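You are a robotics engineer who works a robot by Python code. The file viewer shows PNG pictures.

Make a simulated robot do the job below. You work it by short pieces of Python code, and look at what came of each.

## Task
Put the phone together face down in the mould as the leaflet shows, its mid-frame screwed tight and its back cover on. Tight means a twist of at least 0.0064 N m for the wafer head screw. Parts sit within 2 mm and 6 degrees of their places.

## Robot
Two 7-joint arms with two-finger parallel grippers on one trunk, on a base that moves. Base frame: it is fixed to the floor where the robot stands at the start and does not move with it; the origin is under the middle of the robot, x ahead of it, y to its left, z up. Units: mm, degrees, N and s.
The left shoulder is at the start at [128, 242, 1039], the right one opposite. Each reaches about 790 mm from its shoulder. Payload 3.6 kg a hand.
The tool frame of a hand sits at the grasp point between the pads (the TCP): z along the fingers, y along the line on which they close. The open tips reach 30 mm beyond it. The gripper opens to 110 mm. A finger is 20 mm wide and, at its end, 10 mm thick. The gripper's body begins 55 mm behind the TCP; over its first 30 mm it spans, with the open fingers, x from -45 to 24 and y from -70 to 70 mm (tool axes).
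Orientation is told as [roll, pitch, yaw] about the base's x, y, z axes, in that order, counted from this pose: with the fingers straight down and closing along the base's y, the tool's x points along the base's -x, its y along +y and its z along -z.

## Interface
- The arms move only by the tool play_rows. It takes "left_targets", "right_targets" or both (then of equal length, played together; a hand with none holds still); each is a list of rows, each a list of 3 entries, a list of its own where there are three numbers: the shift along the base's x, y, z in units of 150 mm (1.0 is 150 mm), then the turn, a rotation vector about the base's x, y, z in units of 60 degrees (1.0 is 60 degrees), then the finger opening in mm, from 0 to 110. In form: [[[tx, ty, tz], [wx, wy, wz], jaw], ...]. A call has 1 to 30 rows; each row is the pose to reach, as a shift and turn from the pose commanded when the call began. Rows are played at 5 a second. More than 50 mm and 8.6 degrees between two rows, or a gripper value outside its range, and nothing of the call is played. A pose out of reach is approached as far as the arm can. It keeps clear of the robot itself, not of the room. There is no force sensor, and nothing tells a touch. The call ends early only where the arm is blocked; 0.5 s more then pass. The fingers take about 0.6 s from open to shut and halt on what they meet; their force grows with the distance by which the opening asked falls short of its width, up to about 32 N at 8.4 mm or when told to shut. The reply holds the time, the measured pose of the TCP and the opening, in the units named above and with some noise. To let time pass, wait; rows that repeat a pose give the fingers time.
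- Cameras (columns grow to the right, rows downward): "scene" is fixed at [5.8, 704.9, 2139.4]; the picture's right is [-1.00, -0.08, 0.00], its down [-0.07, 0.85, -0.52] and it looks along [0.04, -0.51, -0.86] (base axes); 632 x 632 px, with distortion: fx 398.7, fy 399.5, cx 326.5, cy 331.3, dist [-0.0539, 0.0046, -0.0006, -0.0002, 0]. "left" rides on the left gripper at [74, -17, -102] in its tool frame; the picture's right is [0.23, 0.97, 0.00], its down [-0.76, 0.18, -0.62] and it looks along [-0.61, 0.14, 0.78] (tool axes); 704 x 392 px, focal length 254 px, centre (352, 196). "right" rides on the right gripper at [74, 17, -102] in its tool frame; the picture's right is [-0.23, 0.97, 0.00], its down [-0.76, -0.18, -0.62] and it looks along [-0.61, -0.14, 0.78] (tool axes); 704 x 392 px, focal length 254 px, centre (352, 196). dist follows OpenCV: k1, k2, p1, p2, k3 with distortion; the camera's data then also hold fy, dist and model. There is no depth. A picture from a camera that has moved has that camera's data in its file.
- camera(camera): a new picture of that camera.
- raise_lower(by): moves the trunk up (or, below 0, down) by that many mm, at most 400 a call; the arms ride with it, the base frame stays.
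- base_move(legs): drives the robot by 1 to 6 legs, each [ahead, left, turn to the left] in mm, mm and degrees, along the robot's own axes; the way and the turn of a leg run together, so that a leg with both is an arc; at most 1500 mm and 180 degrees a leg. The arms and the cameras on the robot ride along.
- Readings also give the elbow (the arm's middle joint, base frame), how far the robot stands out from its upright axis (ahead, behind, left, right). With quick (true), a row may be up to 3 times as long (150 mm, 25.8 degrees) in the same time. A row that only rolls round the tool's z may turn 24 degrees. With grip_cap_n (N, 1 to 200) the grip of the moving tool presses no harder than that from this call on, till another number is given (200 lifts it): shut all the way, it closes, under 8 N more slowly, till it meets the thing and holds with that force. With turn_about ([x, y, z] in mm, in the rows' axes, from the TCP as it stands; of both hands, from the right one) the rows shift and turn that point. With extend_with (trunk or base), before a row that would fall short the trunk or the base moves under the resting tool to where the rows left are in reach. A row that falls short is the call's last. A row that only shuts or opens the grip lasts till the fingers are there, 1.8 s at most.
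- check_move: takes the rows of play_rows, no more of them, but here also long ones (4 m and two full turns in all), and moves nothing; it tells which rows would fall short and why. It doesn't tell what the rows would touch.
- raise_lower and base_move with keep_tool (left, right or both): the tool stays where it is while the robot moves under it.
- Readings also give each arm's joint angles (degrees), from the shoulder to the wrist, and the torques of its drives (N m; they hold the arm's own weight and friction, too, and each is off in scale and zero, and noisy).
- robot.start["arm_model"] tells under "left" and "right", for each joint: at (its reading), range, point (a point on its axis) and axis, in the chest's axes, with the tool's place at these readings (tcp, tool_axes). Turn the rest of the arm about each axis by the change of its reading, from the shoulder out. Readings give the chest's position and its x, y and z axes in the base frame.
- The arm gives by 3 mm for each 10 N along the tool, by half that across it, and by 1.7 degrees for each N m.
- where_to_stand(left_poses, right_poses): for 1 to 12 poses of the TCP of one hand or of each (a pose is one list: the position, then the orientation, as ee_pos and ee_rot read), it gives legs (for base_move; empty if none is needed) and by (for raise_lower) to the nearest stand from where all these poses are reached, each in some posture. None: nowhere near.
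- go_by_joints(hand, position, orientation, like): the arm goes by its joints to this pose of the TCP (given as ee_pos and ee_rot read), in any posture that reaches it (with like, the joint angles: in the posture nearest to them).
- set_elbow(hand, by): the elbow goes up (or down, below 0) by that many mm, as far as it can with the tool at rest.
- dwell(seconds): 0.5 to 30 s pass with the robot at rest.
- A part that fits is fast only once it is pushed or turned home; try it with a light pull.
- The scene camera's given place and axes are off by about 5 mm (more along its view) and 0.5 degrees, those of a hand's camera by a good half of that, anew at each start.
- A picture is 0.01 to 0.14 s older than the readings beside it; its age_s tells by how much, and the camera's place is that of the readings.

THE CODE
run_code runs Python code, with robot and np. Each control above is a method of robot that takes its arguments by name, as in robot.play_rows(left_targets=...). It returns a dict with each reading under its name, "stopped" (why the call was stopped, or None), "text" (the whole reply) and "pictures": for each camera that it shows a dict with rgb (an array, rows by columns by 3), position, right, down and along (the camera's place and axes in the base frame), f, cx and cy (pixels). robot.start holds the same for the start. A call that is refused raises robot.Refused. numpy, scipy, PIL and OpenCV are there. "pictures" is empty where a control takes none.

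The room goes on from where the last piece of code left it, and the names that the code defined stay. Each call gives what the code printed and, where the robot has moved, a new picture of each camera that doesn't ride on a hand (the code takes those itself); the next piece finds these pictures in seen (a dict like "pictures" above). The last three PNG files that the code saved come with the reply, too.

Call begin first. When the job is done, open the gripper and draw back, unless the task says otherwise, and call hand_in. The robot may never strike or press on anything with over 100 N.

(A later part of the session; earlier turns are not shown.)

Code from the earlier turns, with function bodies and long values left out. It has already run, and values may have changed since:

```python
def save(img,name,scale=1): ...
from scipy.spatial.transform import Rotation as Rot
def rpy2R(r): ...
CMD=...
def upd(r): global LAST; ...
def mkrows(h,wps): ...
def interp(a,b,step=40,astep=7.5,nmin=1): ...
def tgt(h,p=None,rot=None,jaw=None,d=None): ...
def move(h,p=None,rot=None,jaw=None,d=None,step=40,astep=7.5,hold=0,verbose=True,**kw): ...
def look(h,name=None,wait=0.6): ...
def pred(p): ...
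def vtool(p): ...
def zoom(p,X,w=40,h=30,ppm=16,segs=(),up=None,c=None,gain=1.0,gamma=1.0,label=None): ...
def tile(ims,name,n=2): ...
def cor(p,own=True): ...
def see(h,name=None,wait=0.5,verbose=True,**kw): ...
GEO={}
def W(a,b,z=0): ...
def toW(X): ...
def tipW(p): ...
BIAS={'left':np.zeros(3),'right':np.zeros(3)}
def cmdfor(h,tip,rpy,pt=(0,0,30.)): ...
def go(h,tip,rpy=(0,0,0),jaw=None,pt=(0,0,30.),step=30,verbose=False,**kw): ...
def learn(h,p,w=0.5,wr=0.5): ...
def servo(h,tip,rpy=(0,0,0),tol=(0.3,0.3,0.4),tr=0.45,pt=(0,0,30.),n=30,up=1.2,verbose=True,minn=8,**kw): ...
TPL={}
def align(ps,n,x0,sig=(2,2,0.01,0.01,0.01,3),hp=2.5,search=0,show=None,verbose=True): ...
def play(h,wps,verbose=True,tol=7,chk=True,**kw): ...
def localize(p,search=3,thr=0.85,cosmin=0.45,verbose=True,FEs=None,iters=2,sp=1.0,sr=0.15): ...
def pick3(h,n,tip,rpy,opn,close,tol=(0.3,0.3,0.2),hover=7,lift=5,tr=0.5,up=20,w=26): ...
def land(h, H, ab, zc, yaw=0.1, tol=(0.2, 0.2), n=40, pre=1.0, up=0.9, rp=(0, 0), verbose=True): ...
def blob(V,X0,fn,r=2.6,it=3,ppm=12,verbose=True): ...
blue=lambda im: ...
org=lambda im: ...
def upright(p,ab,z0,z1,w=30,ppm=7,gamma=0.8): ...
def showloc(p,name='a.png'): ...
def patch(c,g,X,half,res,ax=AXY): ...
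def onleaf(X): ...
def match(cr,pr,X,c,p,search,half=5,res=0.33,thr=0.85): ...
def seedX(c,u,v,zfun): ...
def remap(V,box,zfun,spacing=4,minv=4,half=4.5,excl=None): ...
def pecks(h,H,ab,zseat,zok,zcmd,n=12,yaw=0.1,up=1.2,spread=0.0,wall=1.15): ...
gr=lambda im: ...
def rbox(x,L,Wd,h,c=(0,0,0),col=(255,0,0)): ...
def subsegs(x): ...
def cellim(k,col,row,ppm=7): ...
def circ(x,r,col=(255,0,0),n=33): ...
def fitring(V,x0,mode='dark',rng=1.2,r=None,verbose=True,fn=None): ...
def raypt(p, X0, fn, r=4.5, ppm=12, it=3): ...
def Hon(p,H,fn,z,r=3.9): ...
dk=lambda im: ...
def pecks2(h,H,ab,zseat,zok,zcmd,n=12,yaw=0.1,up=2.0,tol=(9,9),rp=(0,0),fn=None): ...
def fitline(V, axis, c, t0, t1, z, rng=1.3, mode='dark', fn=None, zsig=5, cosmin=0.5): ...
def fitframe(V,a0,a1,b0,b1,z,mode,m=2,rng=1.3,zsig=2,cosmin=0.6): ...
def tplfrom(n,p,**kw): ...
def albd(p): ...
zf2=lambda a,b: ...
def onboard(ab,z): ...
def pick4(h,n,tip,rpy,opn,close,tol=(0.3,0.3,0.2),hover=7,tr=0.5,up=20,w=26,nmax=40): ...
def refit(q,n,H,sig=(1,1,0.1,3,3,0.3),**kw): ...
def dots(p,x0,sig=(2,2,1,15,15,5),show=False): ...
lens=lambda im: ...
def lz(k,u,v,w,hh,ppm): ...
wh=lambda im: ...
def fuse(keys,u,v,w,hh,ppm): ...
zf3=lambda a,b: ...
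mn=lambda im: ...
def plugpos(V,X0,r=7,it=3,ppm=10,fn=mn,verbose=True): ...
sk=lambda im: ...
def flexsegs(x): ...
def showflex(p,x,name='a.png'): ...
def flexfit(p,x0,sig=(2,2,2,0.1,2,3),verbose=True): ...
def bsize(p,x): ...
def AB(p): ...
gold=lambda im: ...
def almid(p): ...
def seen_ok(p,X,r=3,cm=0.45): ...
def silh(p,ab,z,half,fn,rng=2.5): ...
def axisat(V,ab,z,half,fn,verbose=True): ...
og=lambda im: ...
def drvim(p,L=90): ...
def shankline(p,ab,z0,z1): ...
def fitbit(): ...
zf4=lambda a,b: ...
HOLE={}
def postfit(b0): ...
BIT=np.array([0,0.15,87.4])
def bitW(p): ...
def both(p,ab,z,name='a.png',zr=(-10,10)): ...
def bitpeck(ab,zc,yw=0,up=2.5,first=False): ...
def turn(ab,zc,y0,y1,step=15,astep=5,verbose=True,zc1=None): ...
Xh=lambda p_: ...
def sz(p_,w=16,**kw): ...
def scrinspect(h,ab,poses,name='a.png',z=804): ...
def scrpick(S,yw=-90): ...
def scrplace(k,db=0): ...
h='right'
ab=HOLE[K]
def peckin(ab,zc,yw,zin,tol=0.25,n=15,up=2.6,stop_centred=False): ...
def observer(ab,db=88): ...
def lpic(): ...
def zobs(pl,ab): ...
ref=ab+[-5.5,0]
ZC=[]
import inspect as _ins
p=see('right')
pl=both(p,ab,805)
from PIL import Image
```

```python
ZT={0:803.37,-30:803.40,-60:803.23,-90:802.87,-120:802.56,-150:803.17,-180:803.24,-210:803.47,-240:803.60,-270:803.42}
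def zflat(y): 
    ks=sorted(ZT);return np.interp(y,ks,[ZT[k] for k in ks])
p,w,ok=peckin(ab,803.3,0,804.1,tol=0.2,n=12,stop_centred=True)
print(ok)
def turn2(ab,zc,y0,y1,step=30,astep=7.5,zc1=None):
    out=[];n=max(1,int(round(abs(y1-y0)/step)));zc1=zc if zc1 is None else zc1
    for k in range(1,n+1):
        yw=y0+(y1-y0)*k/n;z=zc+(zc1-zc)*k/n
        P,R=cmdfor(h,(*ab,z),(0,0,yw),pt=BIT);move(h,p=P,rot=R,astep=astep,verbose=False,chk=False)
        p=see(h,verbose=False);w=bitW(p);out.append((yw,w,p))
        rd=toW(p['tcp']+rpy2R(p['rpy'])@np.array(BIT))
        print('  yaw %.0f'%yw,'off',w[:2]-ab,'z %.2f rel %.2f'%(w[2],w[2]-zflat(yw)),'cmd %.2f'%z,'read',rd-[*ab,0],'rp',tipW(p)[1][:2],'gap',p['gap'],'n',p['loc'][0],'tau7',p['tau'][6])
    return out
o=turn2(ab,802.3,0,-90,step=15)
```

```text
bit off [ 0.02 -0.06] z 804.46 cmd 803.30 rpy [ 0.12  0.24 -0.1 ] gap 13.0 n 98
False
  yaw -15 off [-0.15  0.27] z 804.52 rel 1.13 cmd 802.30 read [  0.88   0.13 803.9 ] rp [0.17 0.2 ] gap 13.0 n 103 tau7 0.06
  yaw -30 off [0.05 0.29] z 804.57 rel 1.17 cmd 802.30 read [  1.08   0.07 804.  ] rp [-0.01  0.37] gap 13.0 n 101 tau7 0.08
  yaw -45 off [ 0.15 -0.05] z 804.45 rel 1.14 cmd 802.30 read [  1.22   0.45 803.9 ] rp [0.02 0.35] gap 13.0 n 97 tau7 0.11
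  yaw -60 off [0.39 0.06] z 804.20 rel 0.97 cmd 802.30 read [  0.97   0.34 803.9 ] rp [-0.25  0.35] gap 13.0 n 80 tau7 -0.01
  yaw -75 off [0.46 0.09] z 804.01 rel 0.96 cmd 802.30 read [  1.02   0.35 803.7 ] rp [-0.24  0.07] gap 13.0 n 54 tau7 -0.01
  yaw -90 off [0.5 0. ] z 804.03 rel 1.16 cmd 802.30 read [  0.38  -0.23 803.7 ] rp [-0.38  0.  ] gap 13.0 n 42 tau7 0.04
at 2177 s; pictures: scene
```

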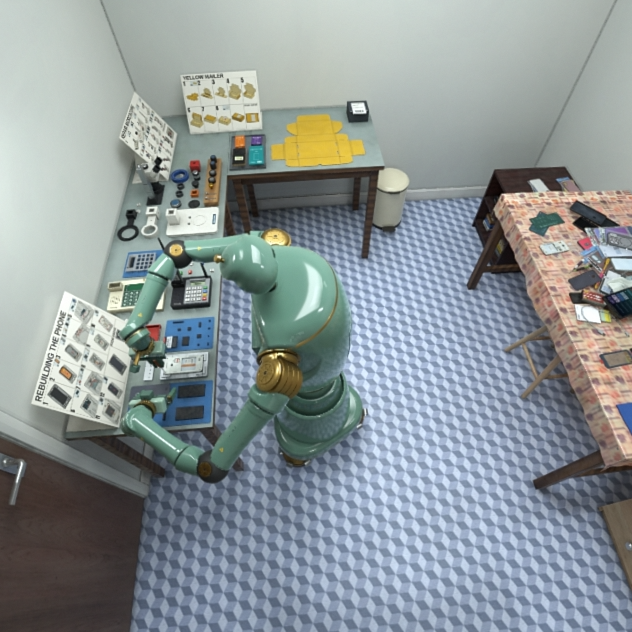

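```python
o=turn2(ab,802.3,-90,-270,step=30)
def back(ab,zup,y0,y1=0):
    P,R=cmdfor(h,(*ab,zup),(0,0,y0),pt=BIT);move(h,p=P,rot=R,verbose=False,chk=False,hold=1)
    n=int(np.ceil(abs(y1-y0)/8.0));j=CMD[h][2]
    play(h,[(*cmdfor(h,(*ab,zup),(0,0,y0+(y1-y0)*k/n),pt=BIT),j) for k in range(1,n+1)],verbose=False,chk=False)
back(ab,807.5,-270)
for i in range(4): p,w=bitpeck(ab,803.0,0,up=3)
```

```text
yaw -120 off [0.45 0.09] z 803.63 rel 1.07 cmd 802.30 read [  0.62  -0.65 803.6 ] rp [-0.22 -0.2 ] gap 13.0 n 33 tau7 0.07
  yaw -150 off [ 0.47 -0.17] z 803.76 rel 0.59 cmd 802.30 read [  0.37  -0.51 803.7 ] rp [ 0.17 -0.3 ] gap 13.0 n 49 tau7 -0.01
  yaw -180 off [0.63 0.01] z 804.32 rel 1.08 cmd 802.30 read [  0.5   -0.42 803.7 ] rp [-0.09 -0.15] gap 13.0 n 89 tau7 0.04
  yaw -210 off [ 0.61 -0.17] z 804.44 rel 0.97 cmd 802.30 read [  0.42  -0.45 803.6 ] rp [ 0.24 -0.18] gap 13.0 n 72 tau7 0.05
  yaw -240 off [0.81 0.11] z 804.51 rel 0.91 cmd 802.30 read [  0.14  -0.5  803.61] rp [ 0.39 -0.27] gap 13.0 n 64 tau7 0.02
  yaw -270 off [ 0.26 -0.24] z 804.51 rel 1.09 cmd 802.30 read [  0.25  -0.3  803.6 ] rp [ 0.48 -0.34] gap 13.0 n 49 tau7 0.07
  bit off [ 0.38 -0.32] z 804.30 cmd 803.00 rpy [-0.05  0.06 -0.06] gap 13.0 n 95
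  bit off [1.36 0.18] z 804.33 cmd 803.00 rpy [-0.01  0.03 -0.08] gap 13.0 n 97
  bit off [0.46 0.01] z 804.36 cmd 803.00 rpy [ 0.    0.22 -0.09] gap 13.0 n 99
  bit off [0.43 0.43] z 804.32 cmd 803.00 rpy [ 0.17  0.21 -0.05] gap 13.0 n 98
at 2203 s; pictures: scene
```

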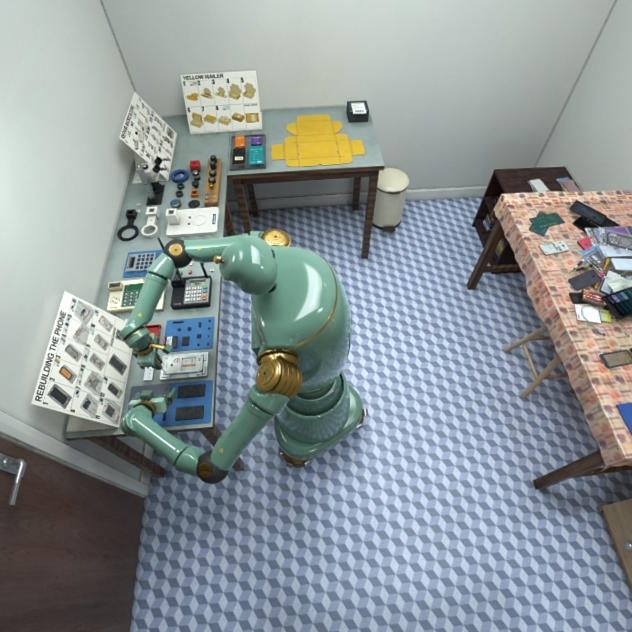

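```python
def rdbit(p): return toW(p['tcp']+rpy2R(p['rpy'])@np.array(BIT))
def peck3(ab,zc,yw=0,up=3,tol=0.25,n=14,zin=None):
    L=[]
    for i in range(n):
        P,R=cmdfor(h,(*ab,zc),(0,0,yw),pt=BIT);j=CMD[h][2]
        play(h,[(P+[0,0,up],R,j)]*2+[(P+[0,0,up/2],R,j),(P,R,j)],verbose=False,chk=False)
        p=see(h,verbose=False);w=bitW(p);e=w[:2]-ab;L.append((*e,w[2],rdbit(p)[2]))
        if np.linalg.norm(e)<tol or (zin and w[2]<zin): break
        BIAS[h][:2]+=0.2*(W(*w)-W(*ab,w[2]))[:2]
    print(' pecks',' | '.join('%.2f,%.2f z%.2f r%.2f'%l for l in L))
    return p,w
LOG={}
def stroke(K,ztop,pre=2.2,y1=-300,step=60,tol=0.25):
    ab=HOLE[K]
    p,w=peck3(ab,ztop-1.2,tol=tol);z0=w[2]
    zc=ztop-pre;s=''
    for yw in np.arange(0,y1-1,-step):
        P,R=cmdfor(h,(*ab,zc),(0,0,yw),pt=BIT);move(h,p=P,rot=R,astep=8,verbose=False,chk=False)
        p=see(h,verbose=False);w=bitW(p);rd=rdbit(p)
        s+='\n    %4d off %.2f,%.2f z %.2f rel %.2f read %.2f tau7 %.2f q7 %.0f gap %.1f'%(yw,*(w[:2]-ab),w[2],w[2]-zflat(yw),rd[2],p['tau'][6],p['q'][6],p['gap'])
        if np.linalg.norm(w[:2]-ab)>1.5: print('walked off');break
    print('stroke',K,'start %.2f cmd %.2f'%(z0,zc),s)
    back(ab,ztop+3,yw)
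    LOG.setdefault(K,[]).append(z0)
    return z0
z=804.33
for i in range(3):
    z=stroke('TL',z)-0.25
```

```text
pecks 0.63,-0.46 z804.37 r805.00 | 0.64,0.01 z804.37 r805.00 | 0.29,-0.41 z804.44 r805.00 | 0.83,0.93 z804.54 r804.90 | 0.55,0.32 z804.55 r805.60 | 0.09,0.42 z804.36 r805.40 | -0.02,-0.16 z804.31 r803.90
stroke TL start 804.31 cmd 802.13 
       0 off -0.03,-0.15 z 804.31 rel 0.94 read 803.90 tau7 -0.02 q7 -139 gap 13.0
     -60 off 0.29,-0.27 z 804.15 rel 0.92 read 803.80 tau7 0.00 q7 -79 gap 13.0
    -120 off 0.03,0.07 z 803.78 rel 1.22 read 803.70 tau7 -0.02 q7 -19 gap 13.0
    -180 off -0.04,-0.05 z 804.13 rel 0.89 read 803.80 tau7 -0.01 q7 40 gap 13.0
    -240 off 0.77,0.06 z 804.29 rel 0.69 read 804.40 tau7 -0.01 q7 101 gap 13.0
    -300 off 0.67,0.44 z 802.80 rel -0.62 read 804.30 tau7 0.05 q7 160 gap 13.0
 pecks -0.33,0.19 z804.02 r804.10 | -0.43,-0.43 z803.96 r803.90 | 0.29,-0.53 z804.05 r803.30 | -0.02,0.21 z803.92 r804.00
stroke TL start 803.92 cmd 801.86 
       0 off -0.03,0.24 z 803.92 rel 0.55 read 804.00 tau7 0.05 q7 -139 gap 13.0
     -60 off 0.40,0.08 z 803.56 rel 0.33 read 803.80 tau7 -0.01 q7 -79 gap 13.0
    -120 off 0.07,0.25 z 803.26 rel 0.70 read 803.30 tau7 0.03 q7 -18 gap 13.0
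    -180 off 0.38,0.09 z 803.76 rel 0.52 read 803.30 tau7 0.08 q7 41 gap 13.0
    -240 off 0.52,0.45 z 804.06 rel 0.46 read 803.30 tau7 -0.05 q7 101 gap 13.0
    -300 off 0.33,0.89 z 802.48 rel -0.94 read 803.20 tau7 -0.02 q7 161 gap 13.0
 pecks -0.05,0.26 z803.18 r802.10 | -0.17,0.12 z803.10 r803.10
stroke TL start 803.10 cmd 801.47 
       0 off -0.21,0.17 z 802.90 rel -0.47 read 802.90 tau7 -0.07 q7 -139 gap 13.0
     -60 off 0.28,0.25 z 802.55 rel -0.68 read 802.80 tau7 0.00 q7 -79 gap 13.0
    -120 off 0.11,-0.07 z 802.35 rel -0.21 read 802.80 tau7 0.02 q7 -19 gap 13.0
    -180 off 0.27,0.05 z 802.70 rel -0.54 read 802.70 tau7 0.03 q7 41 gap 13.0
    -240 off 0.71,0.36 z 803.06 rel -0.54 read 802.80 tau7 -0.04 q7 101 gap 13.0
    -300 off 0.50,0.68 z 801.24 rel -2.18 read 802.60 tau7 0.09 q7 161 gap 13.0
at 2291 s; pictures: scene
```

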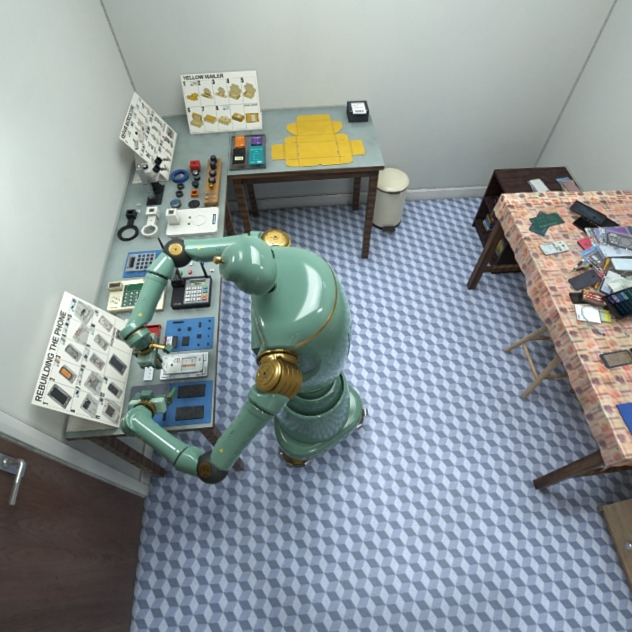

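```python
def stroke(K,ztop,pre=2.6,y1=-300,step=60,tol=0.25,marks=(0,-60,-180,-240,-300)):
    ab=HOLE[K]
    p,w=peck3(ab,ztop-1.6,tol=tol,zin=ztop-0.45);z0=w[2]
    zc=ztop-pre;s=''
    for yw in marks:
        n=max(1,int(np.ceil(abs(yw-(y_ if s else 0))/8)));ya=y_ if s else 0;j=CMD[h][2]
        play(h,[(*cmdfor(h,(*ab,zc),(0,0,ya+(yw-ya)*k/n),pt=BIT),j) for k in range(1,n+1)],verbose=False,chk=False);y_=yw
        p=see(h,verbose=False);w=bitW(p);rd=rdbit(p)
        s+='\n    %4d off %.2f,%.2f z %.2f rel %.2f read %.2f tau7 %.2f q7 %.0f gap %.1f n %d'%(yw,*(w[:2]-ab),w[2],w[2]-zflat(yw),rd[2],p['tau'][6],p['q'][6],p['gap'],p.get('loc',[0])[0])
        if np.linalg.norm(w[:2]-ab)>1.6: print('walked off');break
    print('stroke',K,'start %.2f cmd %.2f'%(z0,zc),s)
    back(ab,max(ztop,803.4)+3,yw)
    LOG.setdefault(K,[]).append(z0)
    return z0
stroke('TL',803.35);stroke('TL',803.05)
for i in range(5): p,w=bitpeck(ab,801.4,0,up=3.5)
```

```text
pecks -0.07,0.27 z803.30 r803.30 | -0.02,0.62 z803.40 r803.30 | 0.05,0.11 z803.40 r803.30
stroke TL start 803.40 cmd 800.75 
       0 off 0.12,0.18 z 803.19 rel -0.18 read 803.10 tau7 0.00 q7 -139 gap 13.0 n 97
     -60 off 0.32,0.01 z 802.89 rel -0.34 read 804.20 tau7 0.03 q7 -78 gap 13.0 n 79
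    -180 off 0.39,-0.06 z 803.03 rel -0.21 read 804.00 tau7 0.07 q7 41 gap 13.0 n 88
    -240 off 0.71,0.24 z 803.24 rel -0.36 read 803.80 tau7 0.11 q7 100 gap 13.0 n 65
    -300 off 0.54,0.62 z 801.83 rel -1.59 read 803.30 tau7 0.04 q7 161 gap 13.0 n 32
 pecks -0.62,0.46 z803.03 r804.00 | -0.73,-0.14 z803.03 r802.70 | 0.02,-0.55 z803.02 r803.10 | -0.25,-0.64 z803.05 r803.10 | 0.50,-0.40 z803.06 r802.80 | 0.28,-0.27 z803.10 r802.70 | -0.45,0.03 z803.07 r803.40 | -0.79,0.26 z803.02 r803.30 | 0.16,0.21 z803.14 r803.20 | 0.40,-0.20 z803.13 r803.20 | 0.05,-0.79 z803.10 r804.00 | -0.05,0.38 z803.09 r803.60 | -0.04,-0.19 z803.06 r802.90
stroke TL start 803.06 cmd 800.45 
       0 off -0.11,-0.11 z 802.97 rel -0.40 read 802.70 tau7 0.03 q7 -139 gap 13.0 n 100
     -60 off -0.00,0.30 z 802.82 rel -0.41 read 802.80 tau7 0.00 q7 -79 gap 13.0 n 79
    -180 off 0.48,0.01 z 802.22 rel -1.02 read 802.00 tau7 0.32 q7 41 gap 13.0 n 89
    -240 off 0.46,0.66 z 802.46 rel -1.14 read 802.00 tau7 0.03 q7 101 gap 13.3 n 63
    -300 off 0.71,0.73 z 801.40 rel -2.02 read 803.80 tau7 0.05 q7 160 gap 13.3 n 32
  bit off [0.09 0.19] z 802.82 cmd 801.40 rpy [-0.06  0.05 -0.21] gap 13.3 n 98
  bit off [-0.13  0.6 ] z 802.95 cmd 801.40 rpy [-0.06  0.07 -0.24] gap 13.3 n 96
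  bit off [-0.49 -0.64] z 802.93 cmd 801.40 rpy [-0.12  0.23 -0.22] gap 13.3 n 95
  bit off [-0.02 -0.16] z 802.94 cmd 801.40 rpy [-0.1   0.1  -0.24] gap 13.3 n 99
  bit off [0.05 0.38] z 802.83 cmd 801.40 rpy [-0.02  0.22 -0.2 ] gap 13.3 n 96
at 2367 s; pictures: scene
```

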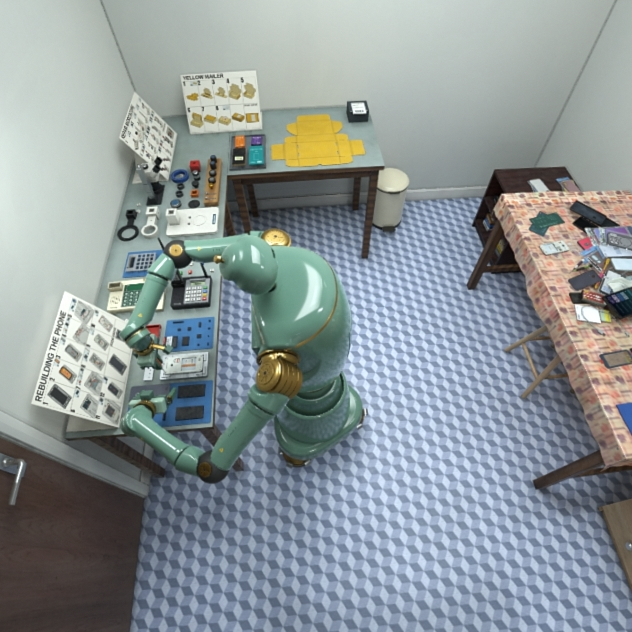

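```python
def tau7(n=3):
    T=[];
    for i in range(n):
        r=upd(robot.dwell(seconds=0.5));T.append(r[h+'_joint torques'][6])
    return np.mean(T)
def creep(ab,zc,y0,y1,step=2,thr=0.11,verbose=True,lookevery=3):
    j=CMD[h][2];s=[];hit=False
    for k,yw in enumerate(np.arange(y0,y1-0.01,-step)):
        r=play(h,[(*cmdfor(h,(*ab,zc),(0,0,yw),pt=BIT),j)],verbose=False,chk=False)
        t=r[h+'_joint torques'][6];txt='%d: %.2f'%(yw,t)
        if t>thr-0.02:
            t=tau7(4);txt+='(%.2f)'%t;hit=t>thr
        if k%lookevery==0 or hit:
            p=see(h,verbose=False);w=bitW(p);txt+=' [%.2f,%.2f rel %.2f g%.1f]'%(*(w[:2]-ab),w[2]-zflat(yw),p['gap'])
        s.append(txt)
        if hit: break
    if verbose: print(' | '.join(s))
    return hit,yw
p,w=peck3(ab,801.4,tol=0.2,zin=802.45,up=3.5)
print('base tau',tau7(5))
hit,yw=creep(ab,800.6,0,-100)
print(hit,yw)
```

```text
pecks 0.27,0.53 z802.95 r803.00 | -0.05,0.81 z802.87 r802.90 | 0.63,0.09 z802.88 r802.90 | 0.47,-0.41 z803.02 r804.10 | -0.88,0.05 z802.93 r803.20 | 0.20,-0.91 z802.97 r802.50 | -0.11,-0.75 z803.00 r802.50 | -0.11,-0.30 z802.92 r803.00 | -0.07,0.31 z803.03 r803.70 | -0.10,0.82 z803.05 r803.80 | 0.28,0.67 z802.96 r803.70 | -0.57,0.29 z802.90 r803.60 | -0.43,-0.08 z802.95 r802.20 | 0.06,0.19 z802.85 r802.50
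base tau 0.006
0: -0.02 [0.08,0.16 rel -0.64 g13.5] | -2: 0.06 | -4: 0.03 | -6: 0.02 [0.15,0.29 rel -0.45 g13.5] | -8: -0.01 | -10: 0.02 | -12: 0.03 [0.01,0.35 rel -0.46 g13.5] | -14: 0.02 | -16: 0.12(0.03) | -18: 0.03 [0.09,0.29 rel -0.38 g13.5] | -20: 0.00 | -22: 0.09 | -24: 0.02 [-0.08,0.42 rel -0.33 g13.5] | -26: -0.01 | -28: -0.04 | -30: 0.03 [0.16,0.33 rel -0.41 g13.5] | -32: 0.04 | -34: -0.01 | -36: 0.02 [0.04,0.41 rel -0.50 g13.5] | -38: -0.04 | -40: 0.09 | -42: 0.07 [-0.19,0.20 rel -1.16 g13.5] | -44: -0.05 | -46: 0.04 | -48: 0.05 [-0.08,-0.04 rel -1.21 g13.5] | -50: 0.02 | -52: 0.06 | -54: -0.01 [-0.10,0.20 rel -1.20 g13.5] | -56: 0.06 | -58: 0.06 | -60: 0.07 [0.21,0.30 rel -1.34 g13.5] | -62: 0.08 | -64: 0.06 | -66: 0.06 [0.27,0.05 rel -1.40 g13.5] | -68: 0.13(0.11) | -70: 0.13(0.09) | -72: 0.16(0.15) [0.42,0.12 rel -1.34 g13.5]
True -72.0
at 2422 s; pictures: scene
```

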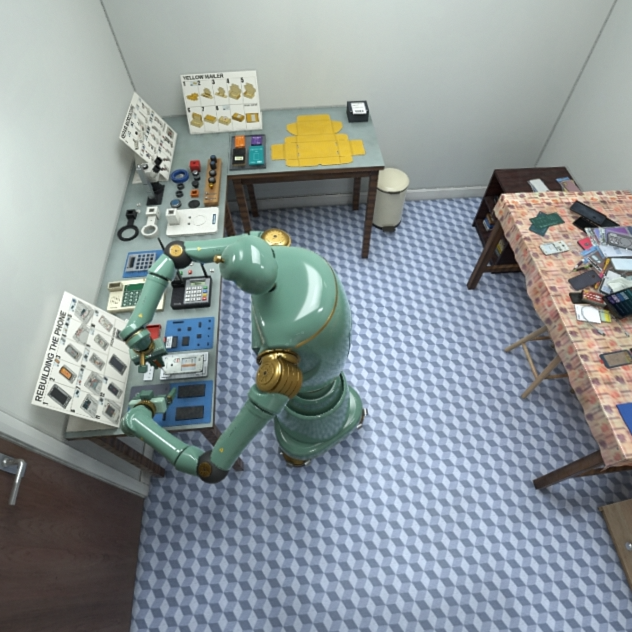

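```python
def unwind(ab,zc,yw,base=0.035,maxback=20):
    j=CMD[h][2];s=''
    for y in np.arange(yw+3,yw+maxback+0.1,3):
        play(h,[(*cmdfor(h,(*ab,zc),(0,0,y),pt=BIT),j)],verbose=False,chk=False);t=tau7(6);s+=' %d:%.2f'%(y,t)
        if t<base: break
    print('unwind',s)
    play(h,[(*cmdfor(h,(*ab,z),(0,0,y),pt=BIT),j) for z in np.arange(zc+0.8,807.5,0.8)],verbose=False,chk=False)
    return y
y=unwind(ab,800.6,yw)
back(ab,812,y)
p=see(h)
print(list(TPL)); print(GEO)
```

```text
unwind  -69:0.10 -66:0.10 -63:0.06 -60:0.06 -57:0.04 -54:0.04
see tip [ 64.64  27.98 869.79] rpy [-0.29  0.27 -0.18] | read [ 64.66  28.12 869.9 ] gap 13.5 | n 97 e 0.15 [0.07 0.05 0.06]
['disp', 'chas', 'jack', 'fcam', 'ear', 'shield', 'rcam', 'spk', 'sim', 'sub', 'board', 'mid']
{'pad': array([  0.05,  -0.01, 143.46,  69.45,  -0.01, 792.95]), 'mould': array([ -0.15,   0.02, 175.82, 102.25,   0.01, 792.75]), 'disp': array([-33.23, 104.93, 143.6 ,  69.36,  -0.05, 791.75]), 'chas': array([-32.96, 188.62, 144.14,  70.26,   0.07, 790.9 ]), 'mid': array([118.69, 188.57, 144.33,  70.31,  -0.05, 793.75]), 'cover': array([118.55, 104.96, 145.63,  71.81,   0.03, 790.65]), 'batt': array([  63.92, -106.76,   53.5 ,   51.52,    0.36,  794.85]), 'board': array([   7.07, -110.99,   39.33,   60.11,    0.08,  790.55]), 'sim': array([  37.  , -167.18,   15.2 ,   12.2 ,   -0.65,  790.45]), 'spk': array([  -3.17, -166.77,   16.18,   17.48,    0.13,  793.27]), 'rcam': array([-44.9 , -89.86,  10.  ,  10.  ,   0.  , 793.6 ]), 'shield': array([ -44.94, -128.74,   20.04,   17.91,    0.17,  791.25]), 'sub': array([ -44.8 , -182.6 ,   16.  ,   33.8 ,    0.  ,  790.65]), 'ear': array([-82.74, -89.84,   6.65,  13.38,   0.12, 792.7 ]), 'fcam': array([ 32.25,  -3.3 ,   6.7 ,   6.7 ,   0.  , 799.38]), 'jack': array([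 -82.94, -161.75,   12.17,    8.12,    0.47,  794.2 ]), 'motor': array([ -82.79, -197.75,   10.  ,   10.  ,    0.  ,  792.8 ])}
at 2448 s; pictures: scene
```

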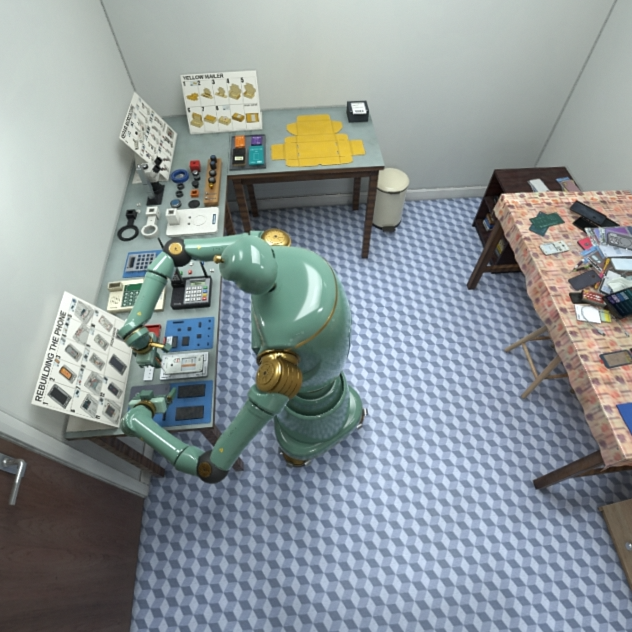

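```python
x,im=align(p,'mid',[-0.3,-0.25,803.15,0,0,0.06],show=5)
tile([zoom(p,W(*HOLE[k],803),14,14,28,gamma=0.9,label=k) for k in HOLE],'a.png',4)
save(im,'b.png') if False else Image.fromarray(im).save('b.png')
Image.fromarray(p['rgb']).resize((1408,784),Image.LANCZOS).save('c.png')
```

```text
align mid [  0.08  -0.13 803.15   0.     0.    -0.06] ncc 0.57 vis 0.67 sd [0.   0.01 0.01 0.01 0.01 0.01]
at 2448 s; pictures: a.png, b.png, c.png
```

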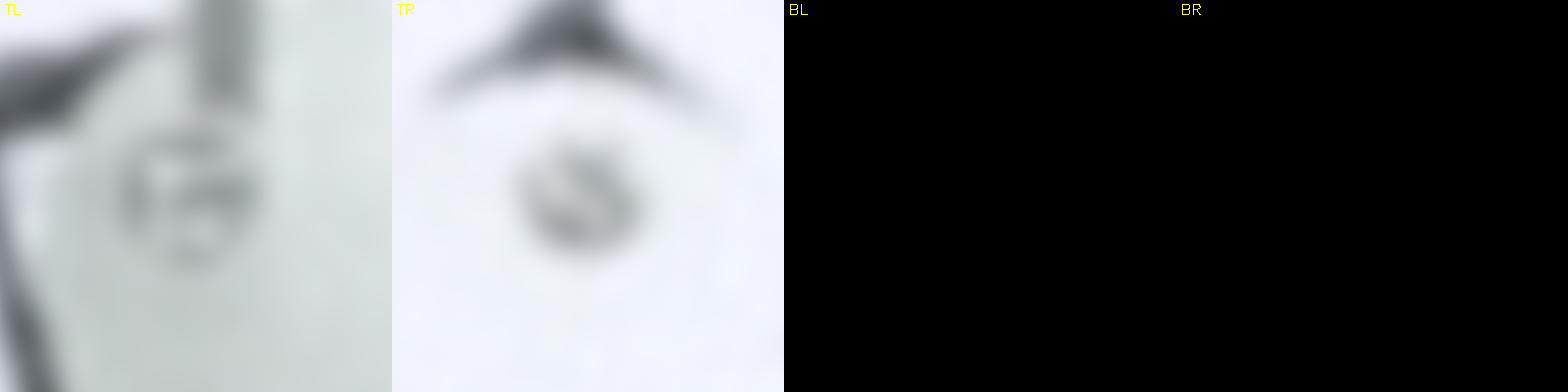

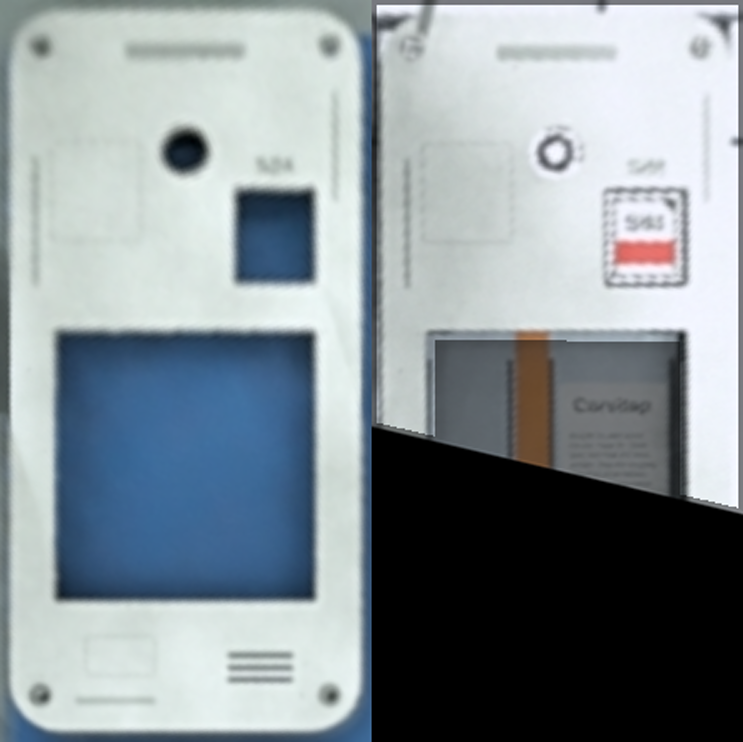

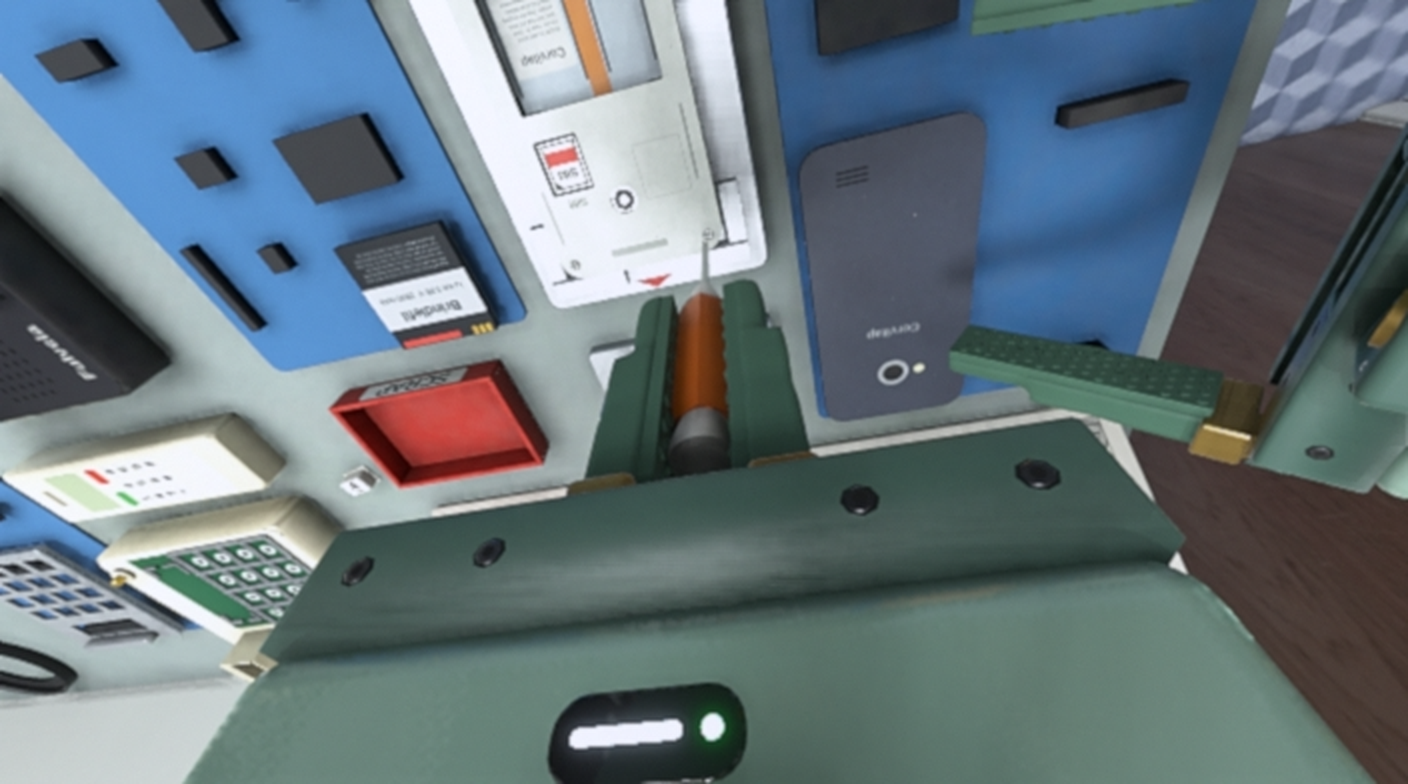

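```python
go('left',(64.6,160,870),(0,-48,-90),step=20)
go('left',(40,230,930),(0,-30,-70),step=25)
go('left',(-20,260,930),(0,0,0),step=25)
HREL={k:Rot.from_euler('z',-0.06,degrees=True).apply([v[0]+0.3,v[1]+0.25,0])[:2] for k,v in HOLE.items()}
print(HREL)
def holes(x): return {k:tuple(Rot.from_euler('z',x[5],degrees=True).apply([*v,0])[:2]+x[:2]) for k,v in HREL.items()}
V=[]
for tip,yw in(((40,0,815),0),((50,-20,815),-90),((40,0,815),-180),((64.7,-29,812),0)):
    go(h,tip,(0,0,CURY if False else yw),pt=BIT,step=20) if abs(yw-(V[-1][1] if V else 0))<170 else [go(h,tip,(0,0,y_),pt=BIT,step=20) for y_ in(-90,0)]
    p=see(h,verbose=False);V.append((p,yw));x=align(p,'mid',[0,-0.2,803.15,0,0,0]);print(p['q'],p['loc'][0])
x=align([v[0] for v in V],'mid',[0,-0.2,803.15,0,0,0]);print(holes(x))
tile([zoom(v[0],W(*holes(x)['TR'],804.5),14,14,28,gamma=1.5) for v in V],'a.png',4)
```

```text
{'TL': array([64.91, 28.96]), 'TR': array([ 64.98, -28.88]), 'BL': array([-64.96,  28.92]), 'BR': array([-64.97, -29.  ])}
align mid [  0.29  -0.28 803.15   0.     0.     0.09] ncc 0.53 vis 0.67 sd [0.01 0.   0.01 0.01 0.01 0.01]
[ 113.3    6.  -116.8   82.2  -95.6   80.  -132.8] 99
align mid [ -0.33  -0.3  803.15   0.     0.    -0.25] ncc 0.49 vis 1.00 sd [0.   0.   0.01 0.01 0.01 0.  ]
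[ 111.7    9.8 -114.7   82.6  -98.9   82.   -45.5] 71
align mid [ -0.1    0.23 803.15   0.     0.    -0.22] ncc 0.41 vis 0.66 sd [0.   0.01 0.01 0.01 0.01 0.01]
[ 110.6    8.  -112.1   82.9 -101.5   84.2   46.6] 93
align mid [  0.14  -0.17 803.15   0.     0.     0.31] ncc 0.42 vis 0.63 sd [0.   0.01 0.01 0.01 0.01 0.01]
[ 113.     8.9 -118.    79.   -94.7   80.5 -139.3] 89
align mid [ -0.09  -0.17 803.15   0.     0.     0.04] ncc 0.45 vis 0.68 sd [0.   0.   0.01 0.01 0.01 0.  ]
{'TL': (np.float64(64.80380168919586), np.float64(28.831684793124285)), 'TR': (np.float64(64.90985965661744), np.float64(-29.00853539363768)), 'BL': (np.float64(-65.06320976852889), np.float64(28.712543233482023)), 'BR': (np.float64(-65.04230834293008), np.float64(-29.212139012439827))}
at 2468 s; pictures: scene, a.png
```

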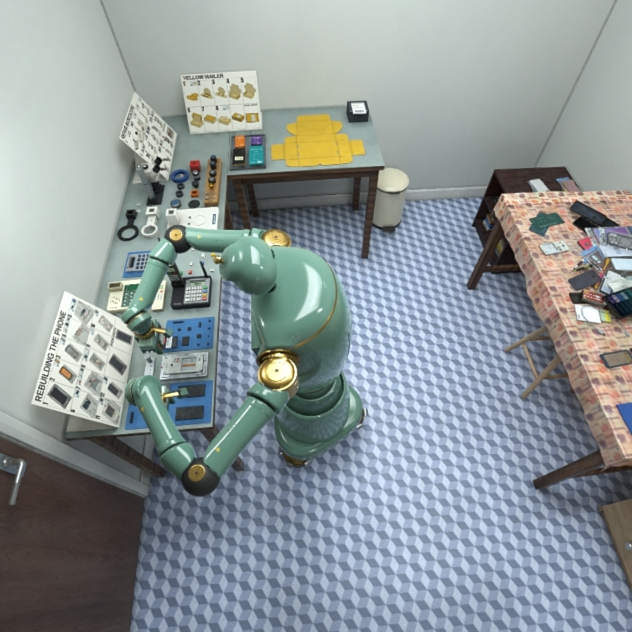

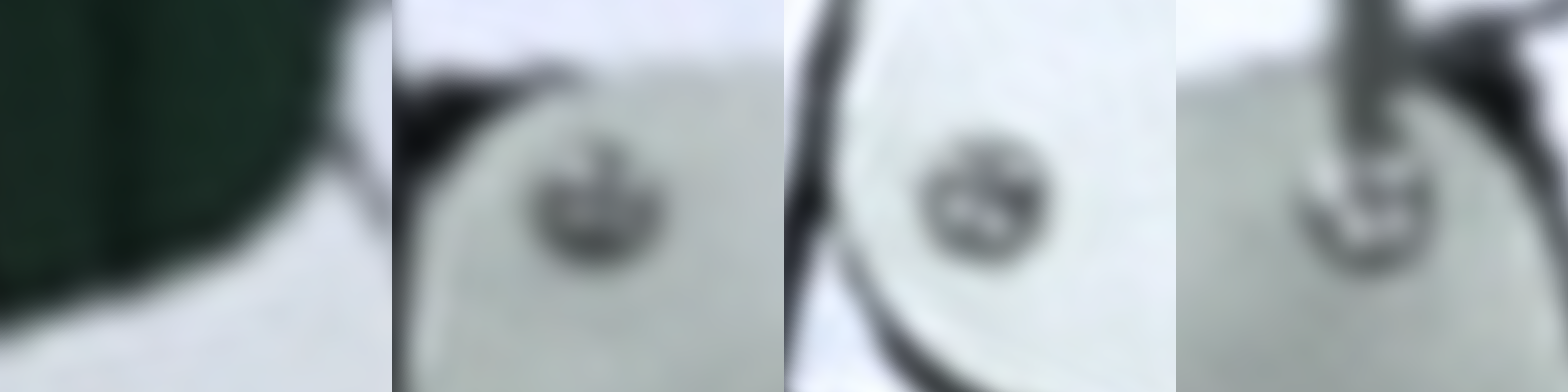

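```python
HN=holes(x);HOLE0=dict(HOLE)
for k in HOLE: HOLE[k]=tuple(0.6*np.array(HN[k])+0.4*np.array(HOLE0[k]))
BIT=[-0.15,0.1,87.4]
K='TR';ab=HOLE[K]
p=servo(h,np.array([*ab,807.5]),(0,0,0),tol=(0.4,0.4,0.6),tr=0.6,pt=BIT)
for zc in(805.2,804.4,804.0): p,w=bitpeck(ab,zc,0,up=2.5)
z=stroke(K,804.92,pre=2.0)
z=stroke(K,804.6,pre=2.2)
```

```text
servo right tries 2 ok True at [ 64.96 -28.89 807.47] err [ 0.13  0.14 -0.03] rot [ 0.14 -0.08 -0.2 ] gap 13.5 n 89 sd [0.07 0.07 0.06]
  bit off [-0.3 -0.2] z 805.30 cmd 805.20 rpy [ 0.11 -0.11 -0.2 ] gap 13.5 n 89
  bit off [0.21 0.08] z 804.97 cmd 804.40 rpy [ 0.09 -0.15 -0.21] gap 13.5 n 90
  bit off [0.45 0.38] z 804.71 cmd 804.00 rpy [ 0.12 -0.08 -0.21] gap 13.5 n 86
 pecks 0.68,0.44 z804.74 r804.90 | 0.25,-0.29 z804.74 r805.20 | -0.04,-0.04 z804.73 r805.20
stroke TR start 804.73 cmd 802.92 
       0 off 0.06,0.01 z 804.71 rel 1.34 read 805.20 tau7 0.02 q7 -138 gap 13.5 n 90
     -60 off -0.11,0.13 z 804.31 rel 1.08 read 804.90 tau7 0.00 q7 -79 gap 13.5 n 93
    -180 off 0.32,0.25 z 804.48 rel 1.24 read 805.00 tau7 -0.02 q7 41 gap 13.5 n 72
    -240 off 0.55,0.17 z 804.90 rel 1.30 read 804.90 tau7 0.06 q7 100 gap 13.5 n 70
    -300 off 0.34,0.05 z 804.53 rel 1.11 read 804.90 tau7 0.02 q7 159 gap 13.5 n 69
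 pecks -0.08,-0.29 z804.52 r805.20 | -0.42,-1.37 z804.43 r804.30 | -0.04,-0.30 z804.46 r805.00 | -0.17,0.41 z804.59 r805.10 | 0.22,0.41 z804.50 r805.00 | 0.06,0.89 z804.46 r804.60 | 0.28,-0.03 z804.43 r804.60 | -0.58,0.01 z804.51 r804.70 | -0.52,-0.12 z804.45 r804.70 | -0.14,0.14 z804.54 r804.80
stroke TR start 804.54 cmd 802.40 
       0 off -0.11,0.15 z 804.46 rel 1.09 read 804.70 tau7 -0.02 q7 -139 gap 13.5 n 86
     -60 off -0.10,0.33 z 804.23 rel 1.00 read 804.60 tau7 0.02 q7 -79 gap 13.5 n 93
    -180 off 1.02,0.35 z 804.15 rel 0.91 read 805.40 tau7 0.03 q7 41 gap 13.5 n 74
    -240 off 0.74,-0.20 z 804.27 rel 0.67 read 804.10 tau7 0.07 q7 100 gap 13.5 n 72
    -300 off 0.34,-0.29 z 803.93 rel 0.51 read 804.20 tau7 0.01 q7 159 gap 13.5 n 67
at 2539 s; pictures: scene
```

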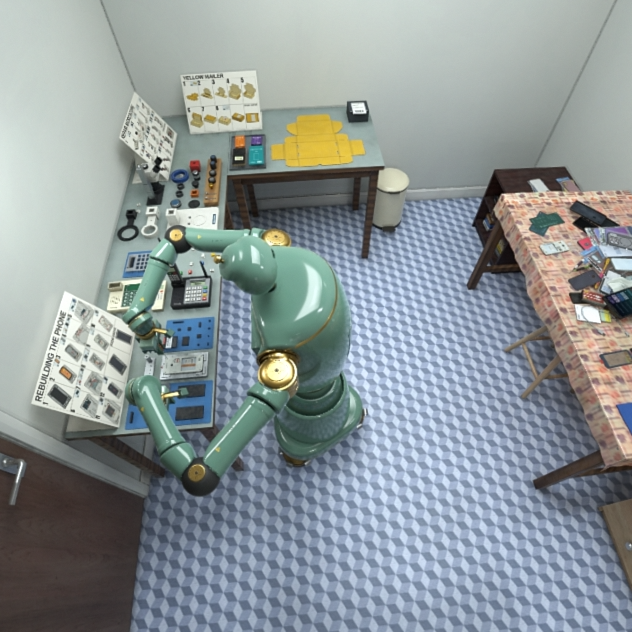

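```python
for zt in(804.15,803.82,803.5): z=stroke(K,zt,pre=2.3,tol=0.3)
def finish(K,ztop,pre=2.4,y1=-296,step=8,thr=0.10):
    ab=HOLE[K];p,w=peck3(ab,ztop-1.5,tol=0.22,zin=ztop-0.45,up=3.5,n=20);zc=ztop-pre;j=CMD[h][2];s=[];hit=False;yw=0;k=0;near=False
    while yw>y1:
        yw-=(3 if near else step);k+=1
        r=play(h,[(*cmdfor(h,(*ab,zc),(0,0,yw),pt=BIT),j)],verbose=False,chk=False);t=r[h+'_joint torques'][6];txt=''
        if t>0.07:
            t=tau7(4);txt='%d:(%.2f)'%(yw,t);hit=t>thr;near=t>0.065
            if hit: t=tau7(6);txt+='(%.2f)'%t;hit=t>thr
        if k%4==0 or hit:
            p=see(h,verbose=False);w=bitW(p);txt+=' %d[%.2f,%.2f rel %.2f g%.1f]'%(yw,*(w[:2]-ab),w[2]-zflat(yw),p['gap'])
            if np.linalg.norm(w[:2]-ab)>1.5: s.append(txt+' walked');break
        if txt: s.append(txt)
        if hit: break
    print('finish',K,'cmd %.2f'%zc,' | '.join(s),'HIT' if hit else 'no')
    if hit: yw=unwind(ab,zc,yw,base=0.045,maxback=15)
    back(ab,807.5,yw)
    return hit
hit=finish(K,803.17)
```

```text
pecks 0.31,-0.38 z804.11 r804.10 | 0.05,0.24 z803.44 r803.90
stroke TR start 803.44 cmd 801.85 
       0 off -0.01,0.19 z 803.44 rel 0.07 read 803.90 tau7 0.07 q7 -138 gap 13.5 n 87
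     -60 off -0.21,0.14 z 803.11 rel -0.12 read 803.70 tau7 0.05 q7 -79 gap 13.5 n 93
    -180 off 0.21,0.38 z 803.08 rel -0.16 read 803.60 tau7 0.02 q7 41 gap 13.5 n 75
    -240 off 0.53,0.44 z 803.30 rel -0.30 read 803.50 tau7 0.03 q7 100 gap 13.5 n 71
    -300 off 0.27,0.02 z 803.20 rel -0.22 read 803.70 tau7 0.02 q7 159 gap 13.5 n 68
 pecks 0.02,0.33 z803.91 r804.00 | 0.13,-0.40 z803.73 r804.50 | -0.35,-0.02 z803.88 r804.10 | -0.32,0.33 z803.82 r804.00 | -0.46,-0.33 z803.90 r804.10 | -0.58,0.34 z803.88 r804.10 | -0.57,0.34 z803.87 r804.10 | -0.25,-0.20 z803.85 r804.00 | 0.46,0.16 z803.90 r803.50 | 0.33,-0.48 z803.91 r804.30 | 0.20,-0.04 z803.86 r804.30
stroke TR start 803.86 cmd 801.52 
       0 off 0.31,0.03 z 803.77 rel 0.40 read 804.20 tau7 0.04 q7 -139 gap 13.5 n 89
     -60 off 0.16,0.12 z 803.48 rel 0.25 read 804.00 tau7 0.00 q7 -79 gap 13.5 n 89
    -180 off 0.29,0.44 z 803.47 rel 0.23 read 803.90 tau7 0.02 q7 40 gap 13.5 n 73
    -240 off 0.55,0.38 z 803.68 rel 0.08 read 803.80 tau7 0.05 q7 100 gap 13.5 n 72
    -300 off 0.21,0.01 z 803.46 rel 0.04 read 802.30 tau7 0.06 q7 159 gap 13.5 n 69
 pecks 0.75,-0.30 z803.55 r804.00 | 0.32,0.19 z803.50 r803.70 | 0.32,-0.05 z803.54 r803.70 | -0.10,0.19 z803.58 r803.80
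stroke TR start 803.58 cmd 801.20 
       0 off -0.15,0.28 z 803.33 rel -0.04 read 803.50 tau7 0.01 q7 -138 gap 13.5 n 89
     -60 off -0.50,0.47 z 803.30 rel 0.07 read 802.70 tau7 0.03 q7 -78 gap 13.5 n 94
    -180 off 0.70,0.57 z 803.26 rel 0.02 read 803.40 tau7 -0.02 q7 41 gap 13.5 n 72
    -240 off 0.86,-0.08 z 803.36 rel -0.24 read 803.40 tau7 -0.01 q7 100 gap 13.5 n 70
    -300 off 0.15,0.09 z 803.27 rel -0.15 read 803.40 tau7 0.00 q7 159 gap 13.5 n 68
 pecks 0.09,-0.26 z803.19 r803.10 | 0.08,0.25 z802.56 r802.30
finish TR cmd 800.77 -24:(0.01) | -32:(0.01) -32[0.09,0.42 rel -1.08 g13.5] |  -64[-0.15,0.20 rel -0.70 g13.5] | -96:(0.00) -96[-0.43,0.20 rel -0.51 g13.5] | -128:(0.04) -128[0.32,0.55 rel -0.27 g13.5] |  -160[0.27,0.33 rel -0.84 g13.5] |  -192[0.39,0.40 rel -1.11 g13.5] | -224:(0.01) -224[0.68,0.43 rel -0.76 g13.5] | -256:(0.01) -256[0.41,-0.08 rel -1.07 g13.5] |  -288[0.20,-0.01 rel -1.23 g13.5] | -296:(0.02) no
at 2682 s; pictures: scene
```

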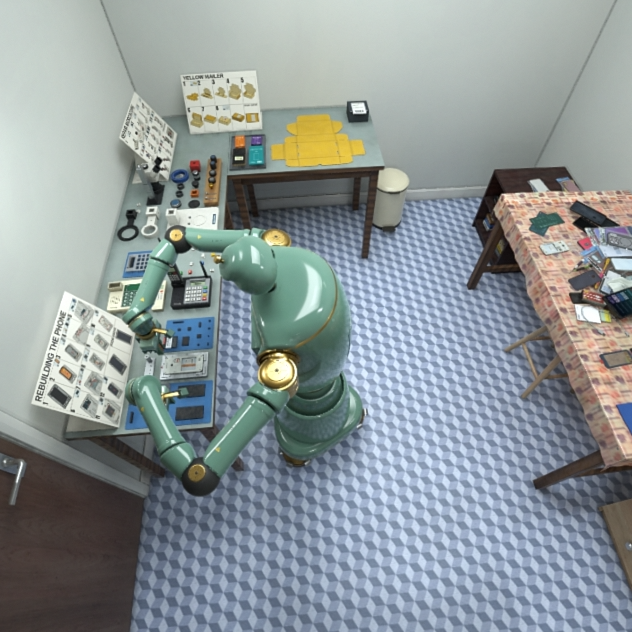

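```python
hit=finish(K,802.92)
```

```text
pecks -0.17,-0.41 z802.94 r802.40 | -0.30,0.61 z802.95 r803.00 | -0.17,-0.28 z802.88 r803.40 | -0.15,-0.23 z802.89 r803.40 | -0.70,-0.30 z803.07 r802.60 | -0.04,-0.32 z802.98 r803.20 | -0.21,0.18 z802.89 r803.10 | -0.79,0.60 z802.93 r803.50 | 0.08,-0.23 z802.91 r803.40 | -0.60,0.29 z802.88 r802.90 | -0.39,-0.27 z802.95 r803.00 | -0.29,0.08 z802.89 r802.90 | 0.46,-0.58 z802.87 r802.80 | 0.56,-0.12 z802.91 r802.80 | 0.01,0.30 z802.86 r802.50 | 0.03,0.30 z802.72 r802.40 | 0.03,0.26 z802.85 r802.50 | -0.35,0.36 z803.04 r802.70 | 0.20,0.26 z802.98 r802.60 | 0.17,-0.25 z803.03 r803.20
finish TR cmd 800.52 -16:(0.02) |  -32[0.25,0.31 rel -1.32 g13.5] | -40:(0.05) | -48:(0.08) | -51:(0.07) | -54:(0.12)(0.15) -54[-0.13,0.24 rel -1.32 g13.5] HIT
unwind  -51:0.11 -48:0.07 -45:0.05 -42:0.06 -39:0.05
at 2753 s; pictures: scene
```

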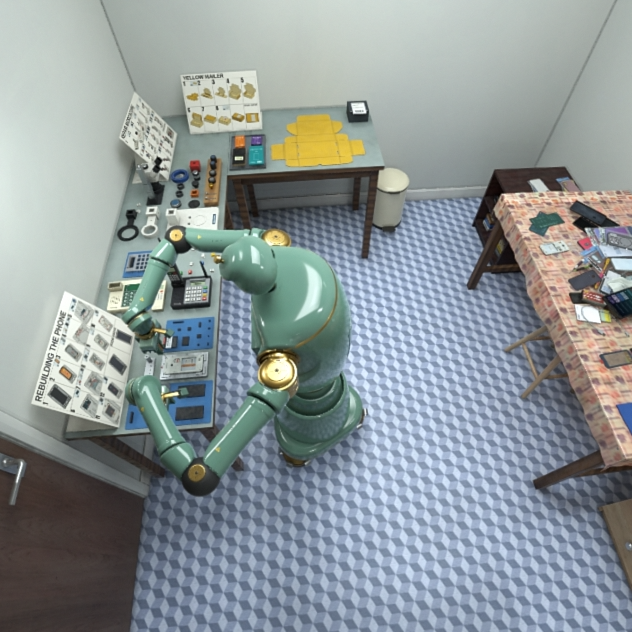

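```python
go(h,(*ab,818),(0,0,0),pt=BIT,step=10)
V=[]
for tip,yw in(((0,-20,818),0),((-40,-20,815),-90),((-50,-10,815),-180),((-50,-10,815),-270),((-50,-10,815),-180),((-50,-10,815),-90),((-65,-29,813),0)):
    go(h,tip,(0,0,yw),pt=BIT,step=20)
    p=see(h,verbose=False);V.append((p,yw));print(yw,p['q'],p['loc'][0])
    try: x=align(p,'mid',[0,-0.2,803.15,0,0,0])
    except Exception as e: print('noalign')
x=align([v[0] for v in V],'mid',[0,-0.2,803.15,0,0,0]);print(holes(x))
tile([zoom(v[0],W(*holes(x)[k],804.5),12,12,18,gamma=1.5,label=k+str(v[1])) for k in('BR','BL') for v in V],'a.png',7)
```

```text
0 [ 115.4   11.9 -116.1   95.8  -99.1   78.5 -124.4] 87
align mid [ -0.08  -0.03 803.15   0.     0.    -0.07] ncc 0.69 vis 0.80 sd [0.   0.   0.01 0.01 0.01 0.01]
-90 [ 112.5   15.  -112.2  105.2 -106.5   81.2  -26.5] 103
align mid [  0.    -0.24 803.15   0.     0.    -0.09] ncc 0.56 vis 0.99 sd [0.   0.   0.01 0.01 0.01 0.  ]
-180 [ 105.6   15.8 -104.3  106.2 -115.8   90.5   62.9] 65
align mid [ -0.1   -0.08 803.15   0.     0.    -0.01] ncc 0.70 vis 0.61 sd [0.   0.01 0.01 0.01 0.01 0.01]
-270 [  97.9   17.1  -95.4  106.2 -126.2  102.1  147.7] 64
align mid [ -0.06  -0.28 803.15   0.     0.     0.15] ncc 0.76 vis 0.90 sd [0.   0.   0.01 0.01 0.01 0.01]
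-180 [ 106.6   15.7 -104.7  106.5 -115.    90.2   63.2] 64
align mid [ -0.11  -0.09 803.15   0.     0.    -0.05] ncc 0.70 vis 0.62 sd [0.   0.01 0.01 0.01 0.01 0.01]
-90 [ 112.9   13.4 -111.7  106.1 -106.5   81.4  -24. ] 93
align mid [  0.05  -0.17 803.15   0.     0.    -0.08] ncc 0.58 vis 0.99 sd [0.   0.   0.01 0.01 0.01 0.  ]
0 [ 118.3   14.5 -117.6  111.8 -102.1   74.1 -109.7] 40
align mid [ -0.21   0.05 803.15   0.     0.     0.03] ncc 0.71 vis 0.58 sd [0.01 0.01 0.01 0.01 0.01 0.01]
align mid [ -0.06  -0.14 803.15   0.     0.    -0.07] ncc 0.66 vis 0.80 sd [0.   0.   0.01 0.01 0.01 0.  ]
{'TL': (np.float64(64.88434681068544), np.float64(28.730879028946525)), 'TR': (np.float64(64.87885735377002), np.float64(-29.109438133145723)), 'BL': (np.float64(-64.98265291095262), np.float64(28.862191526864578)), 'BR': (np.float64(-65.07346163986153), np.float64(-29.062423309449706))}
at 2776 s; pictures: scene, a.png
```

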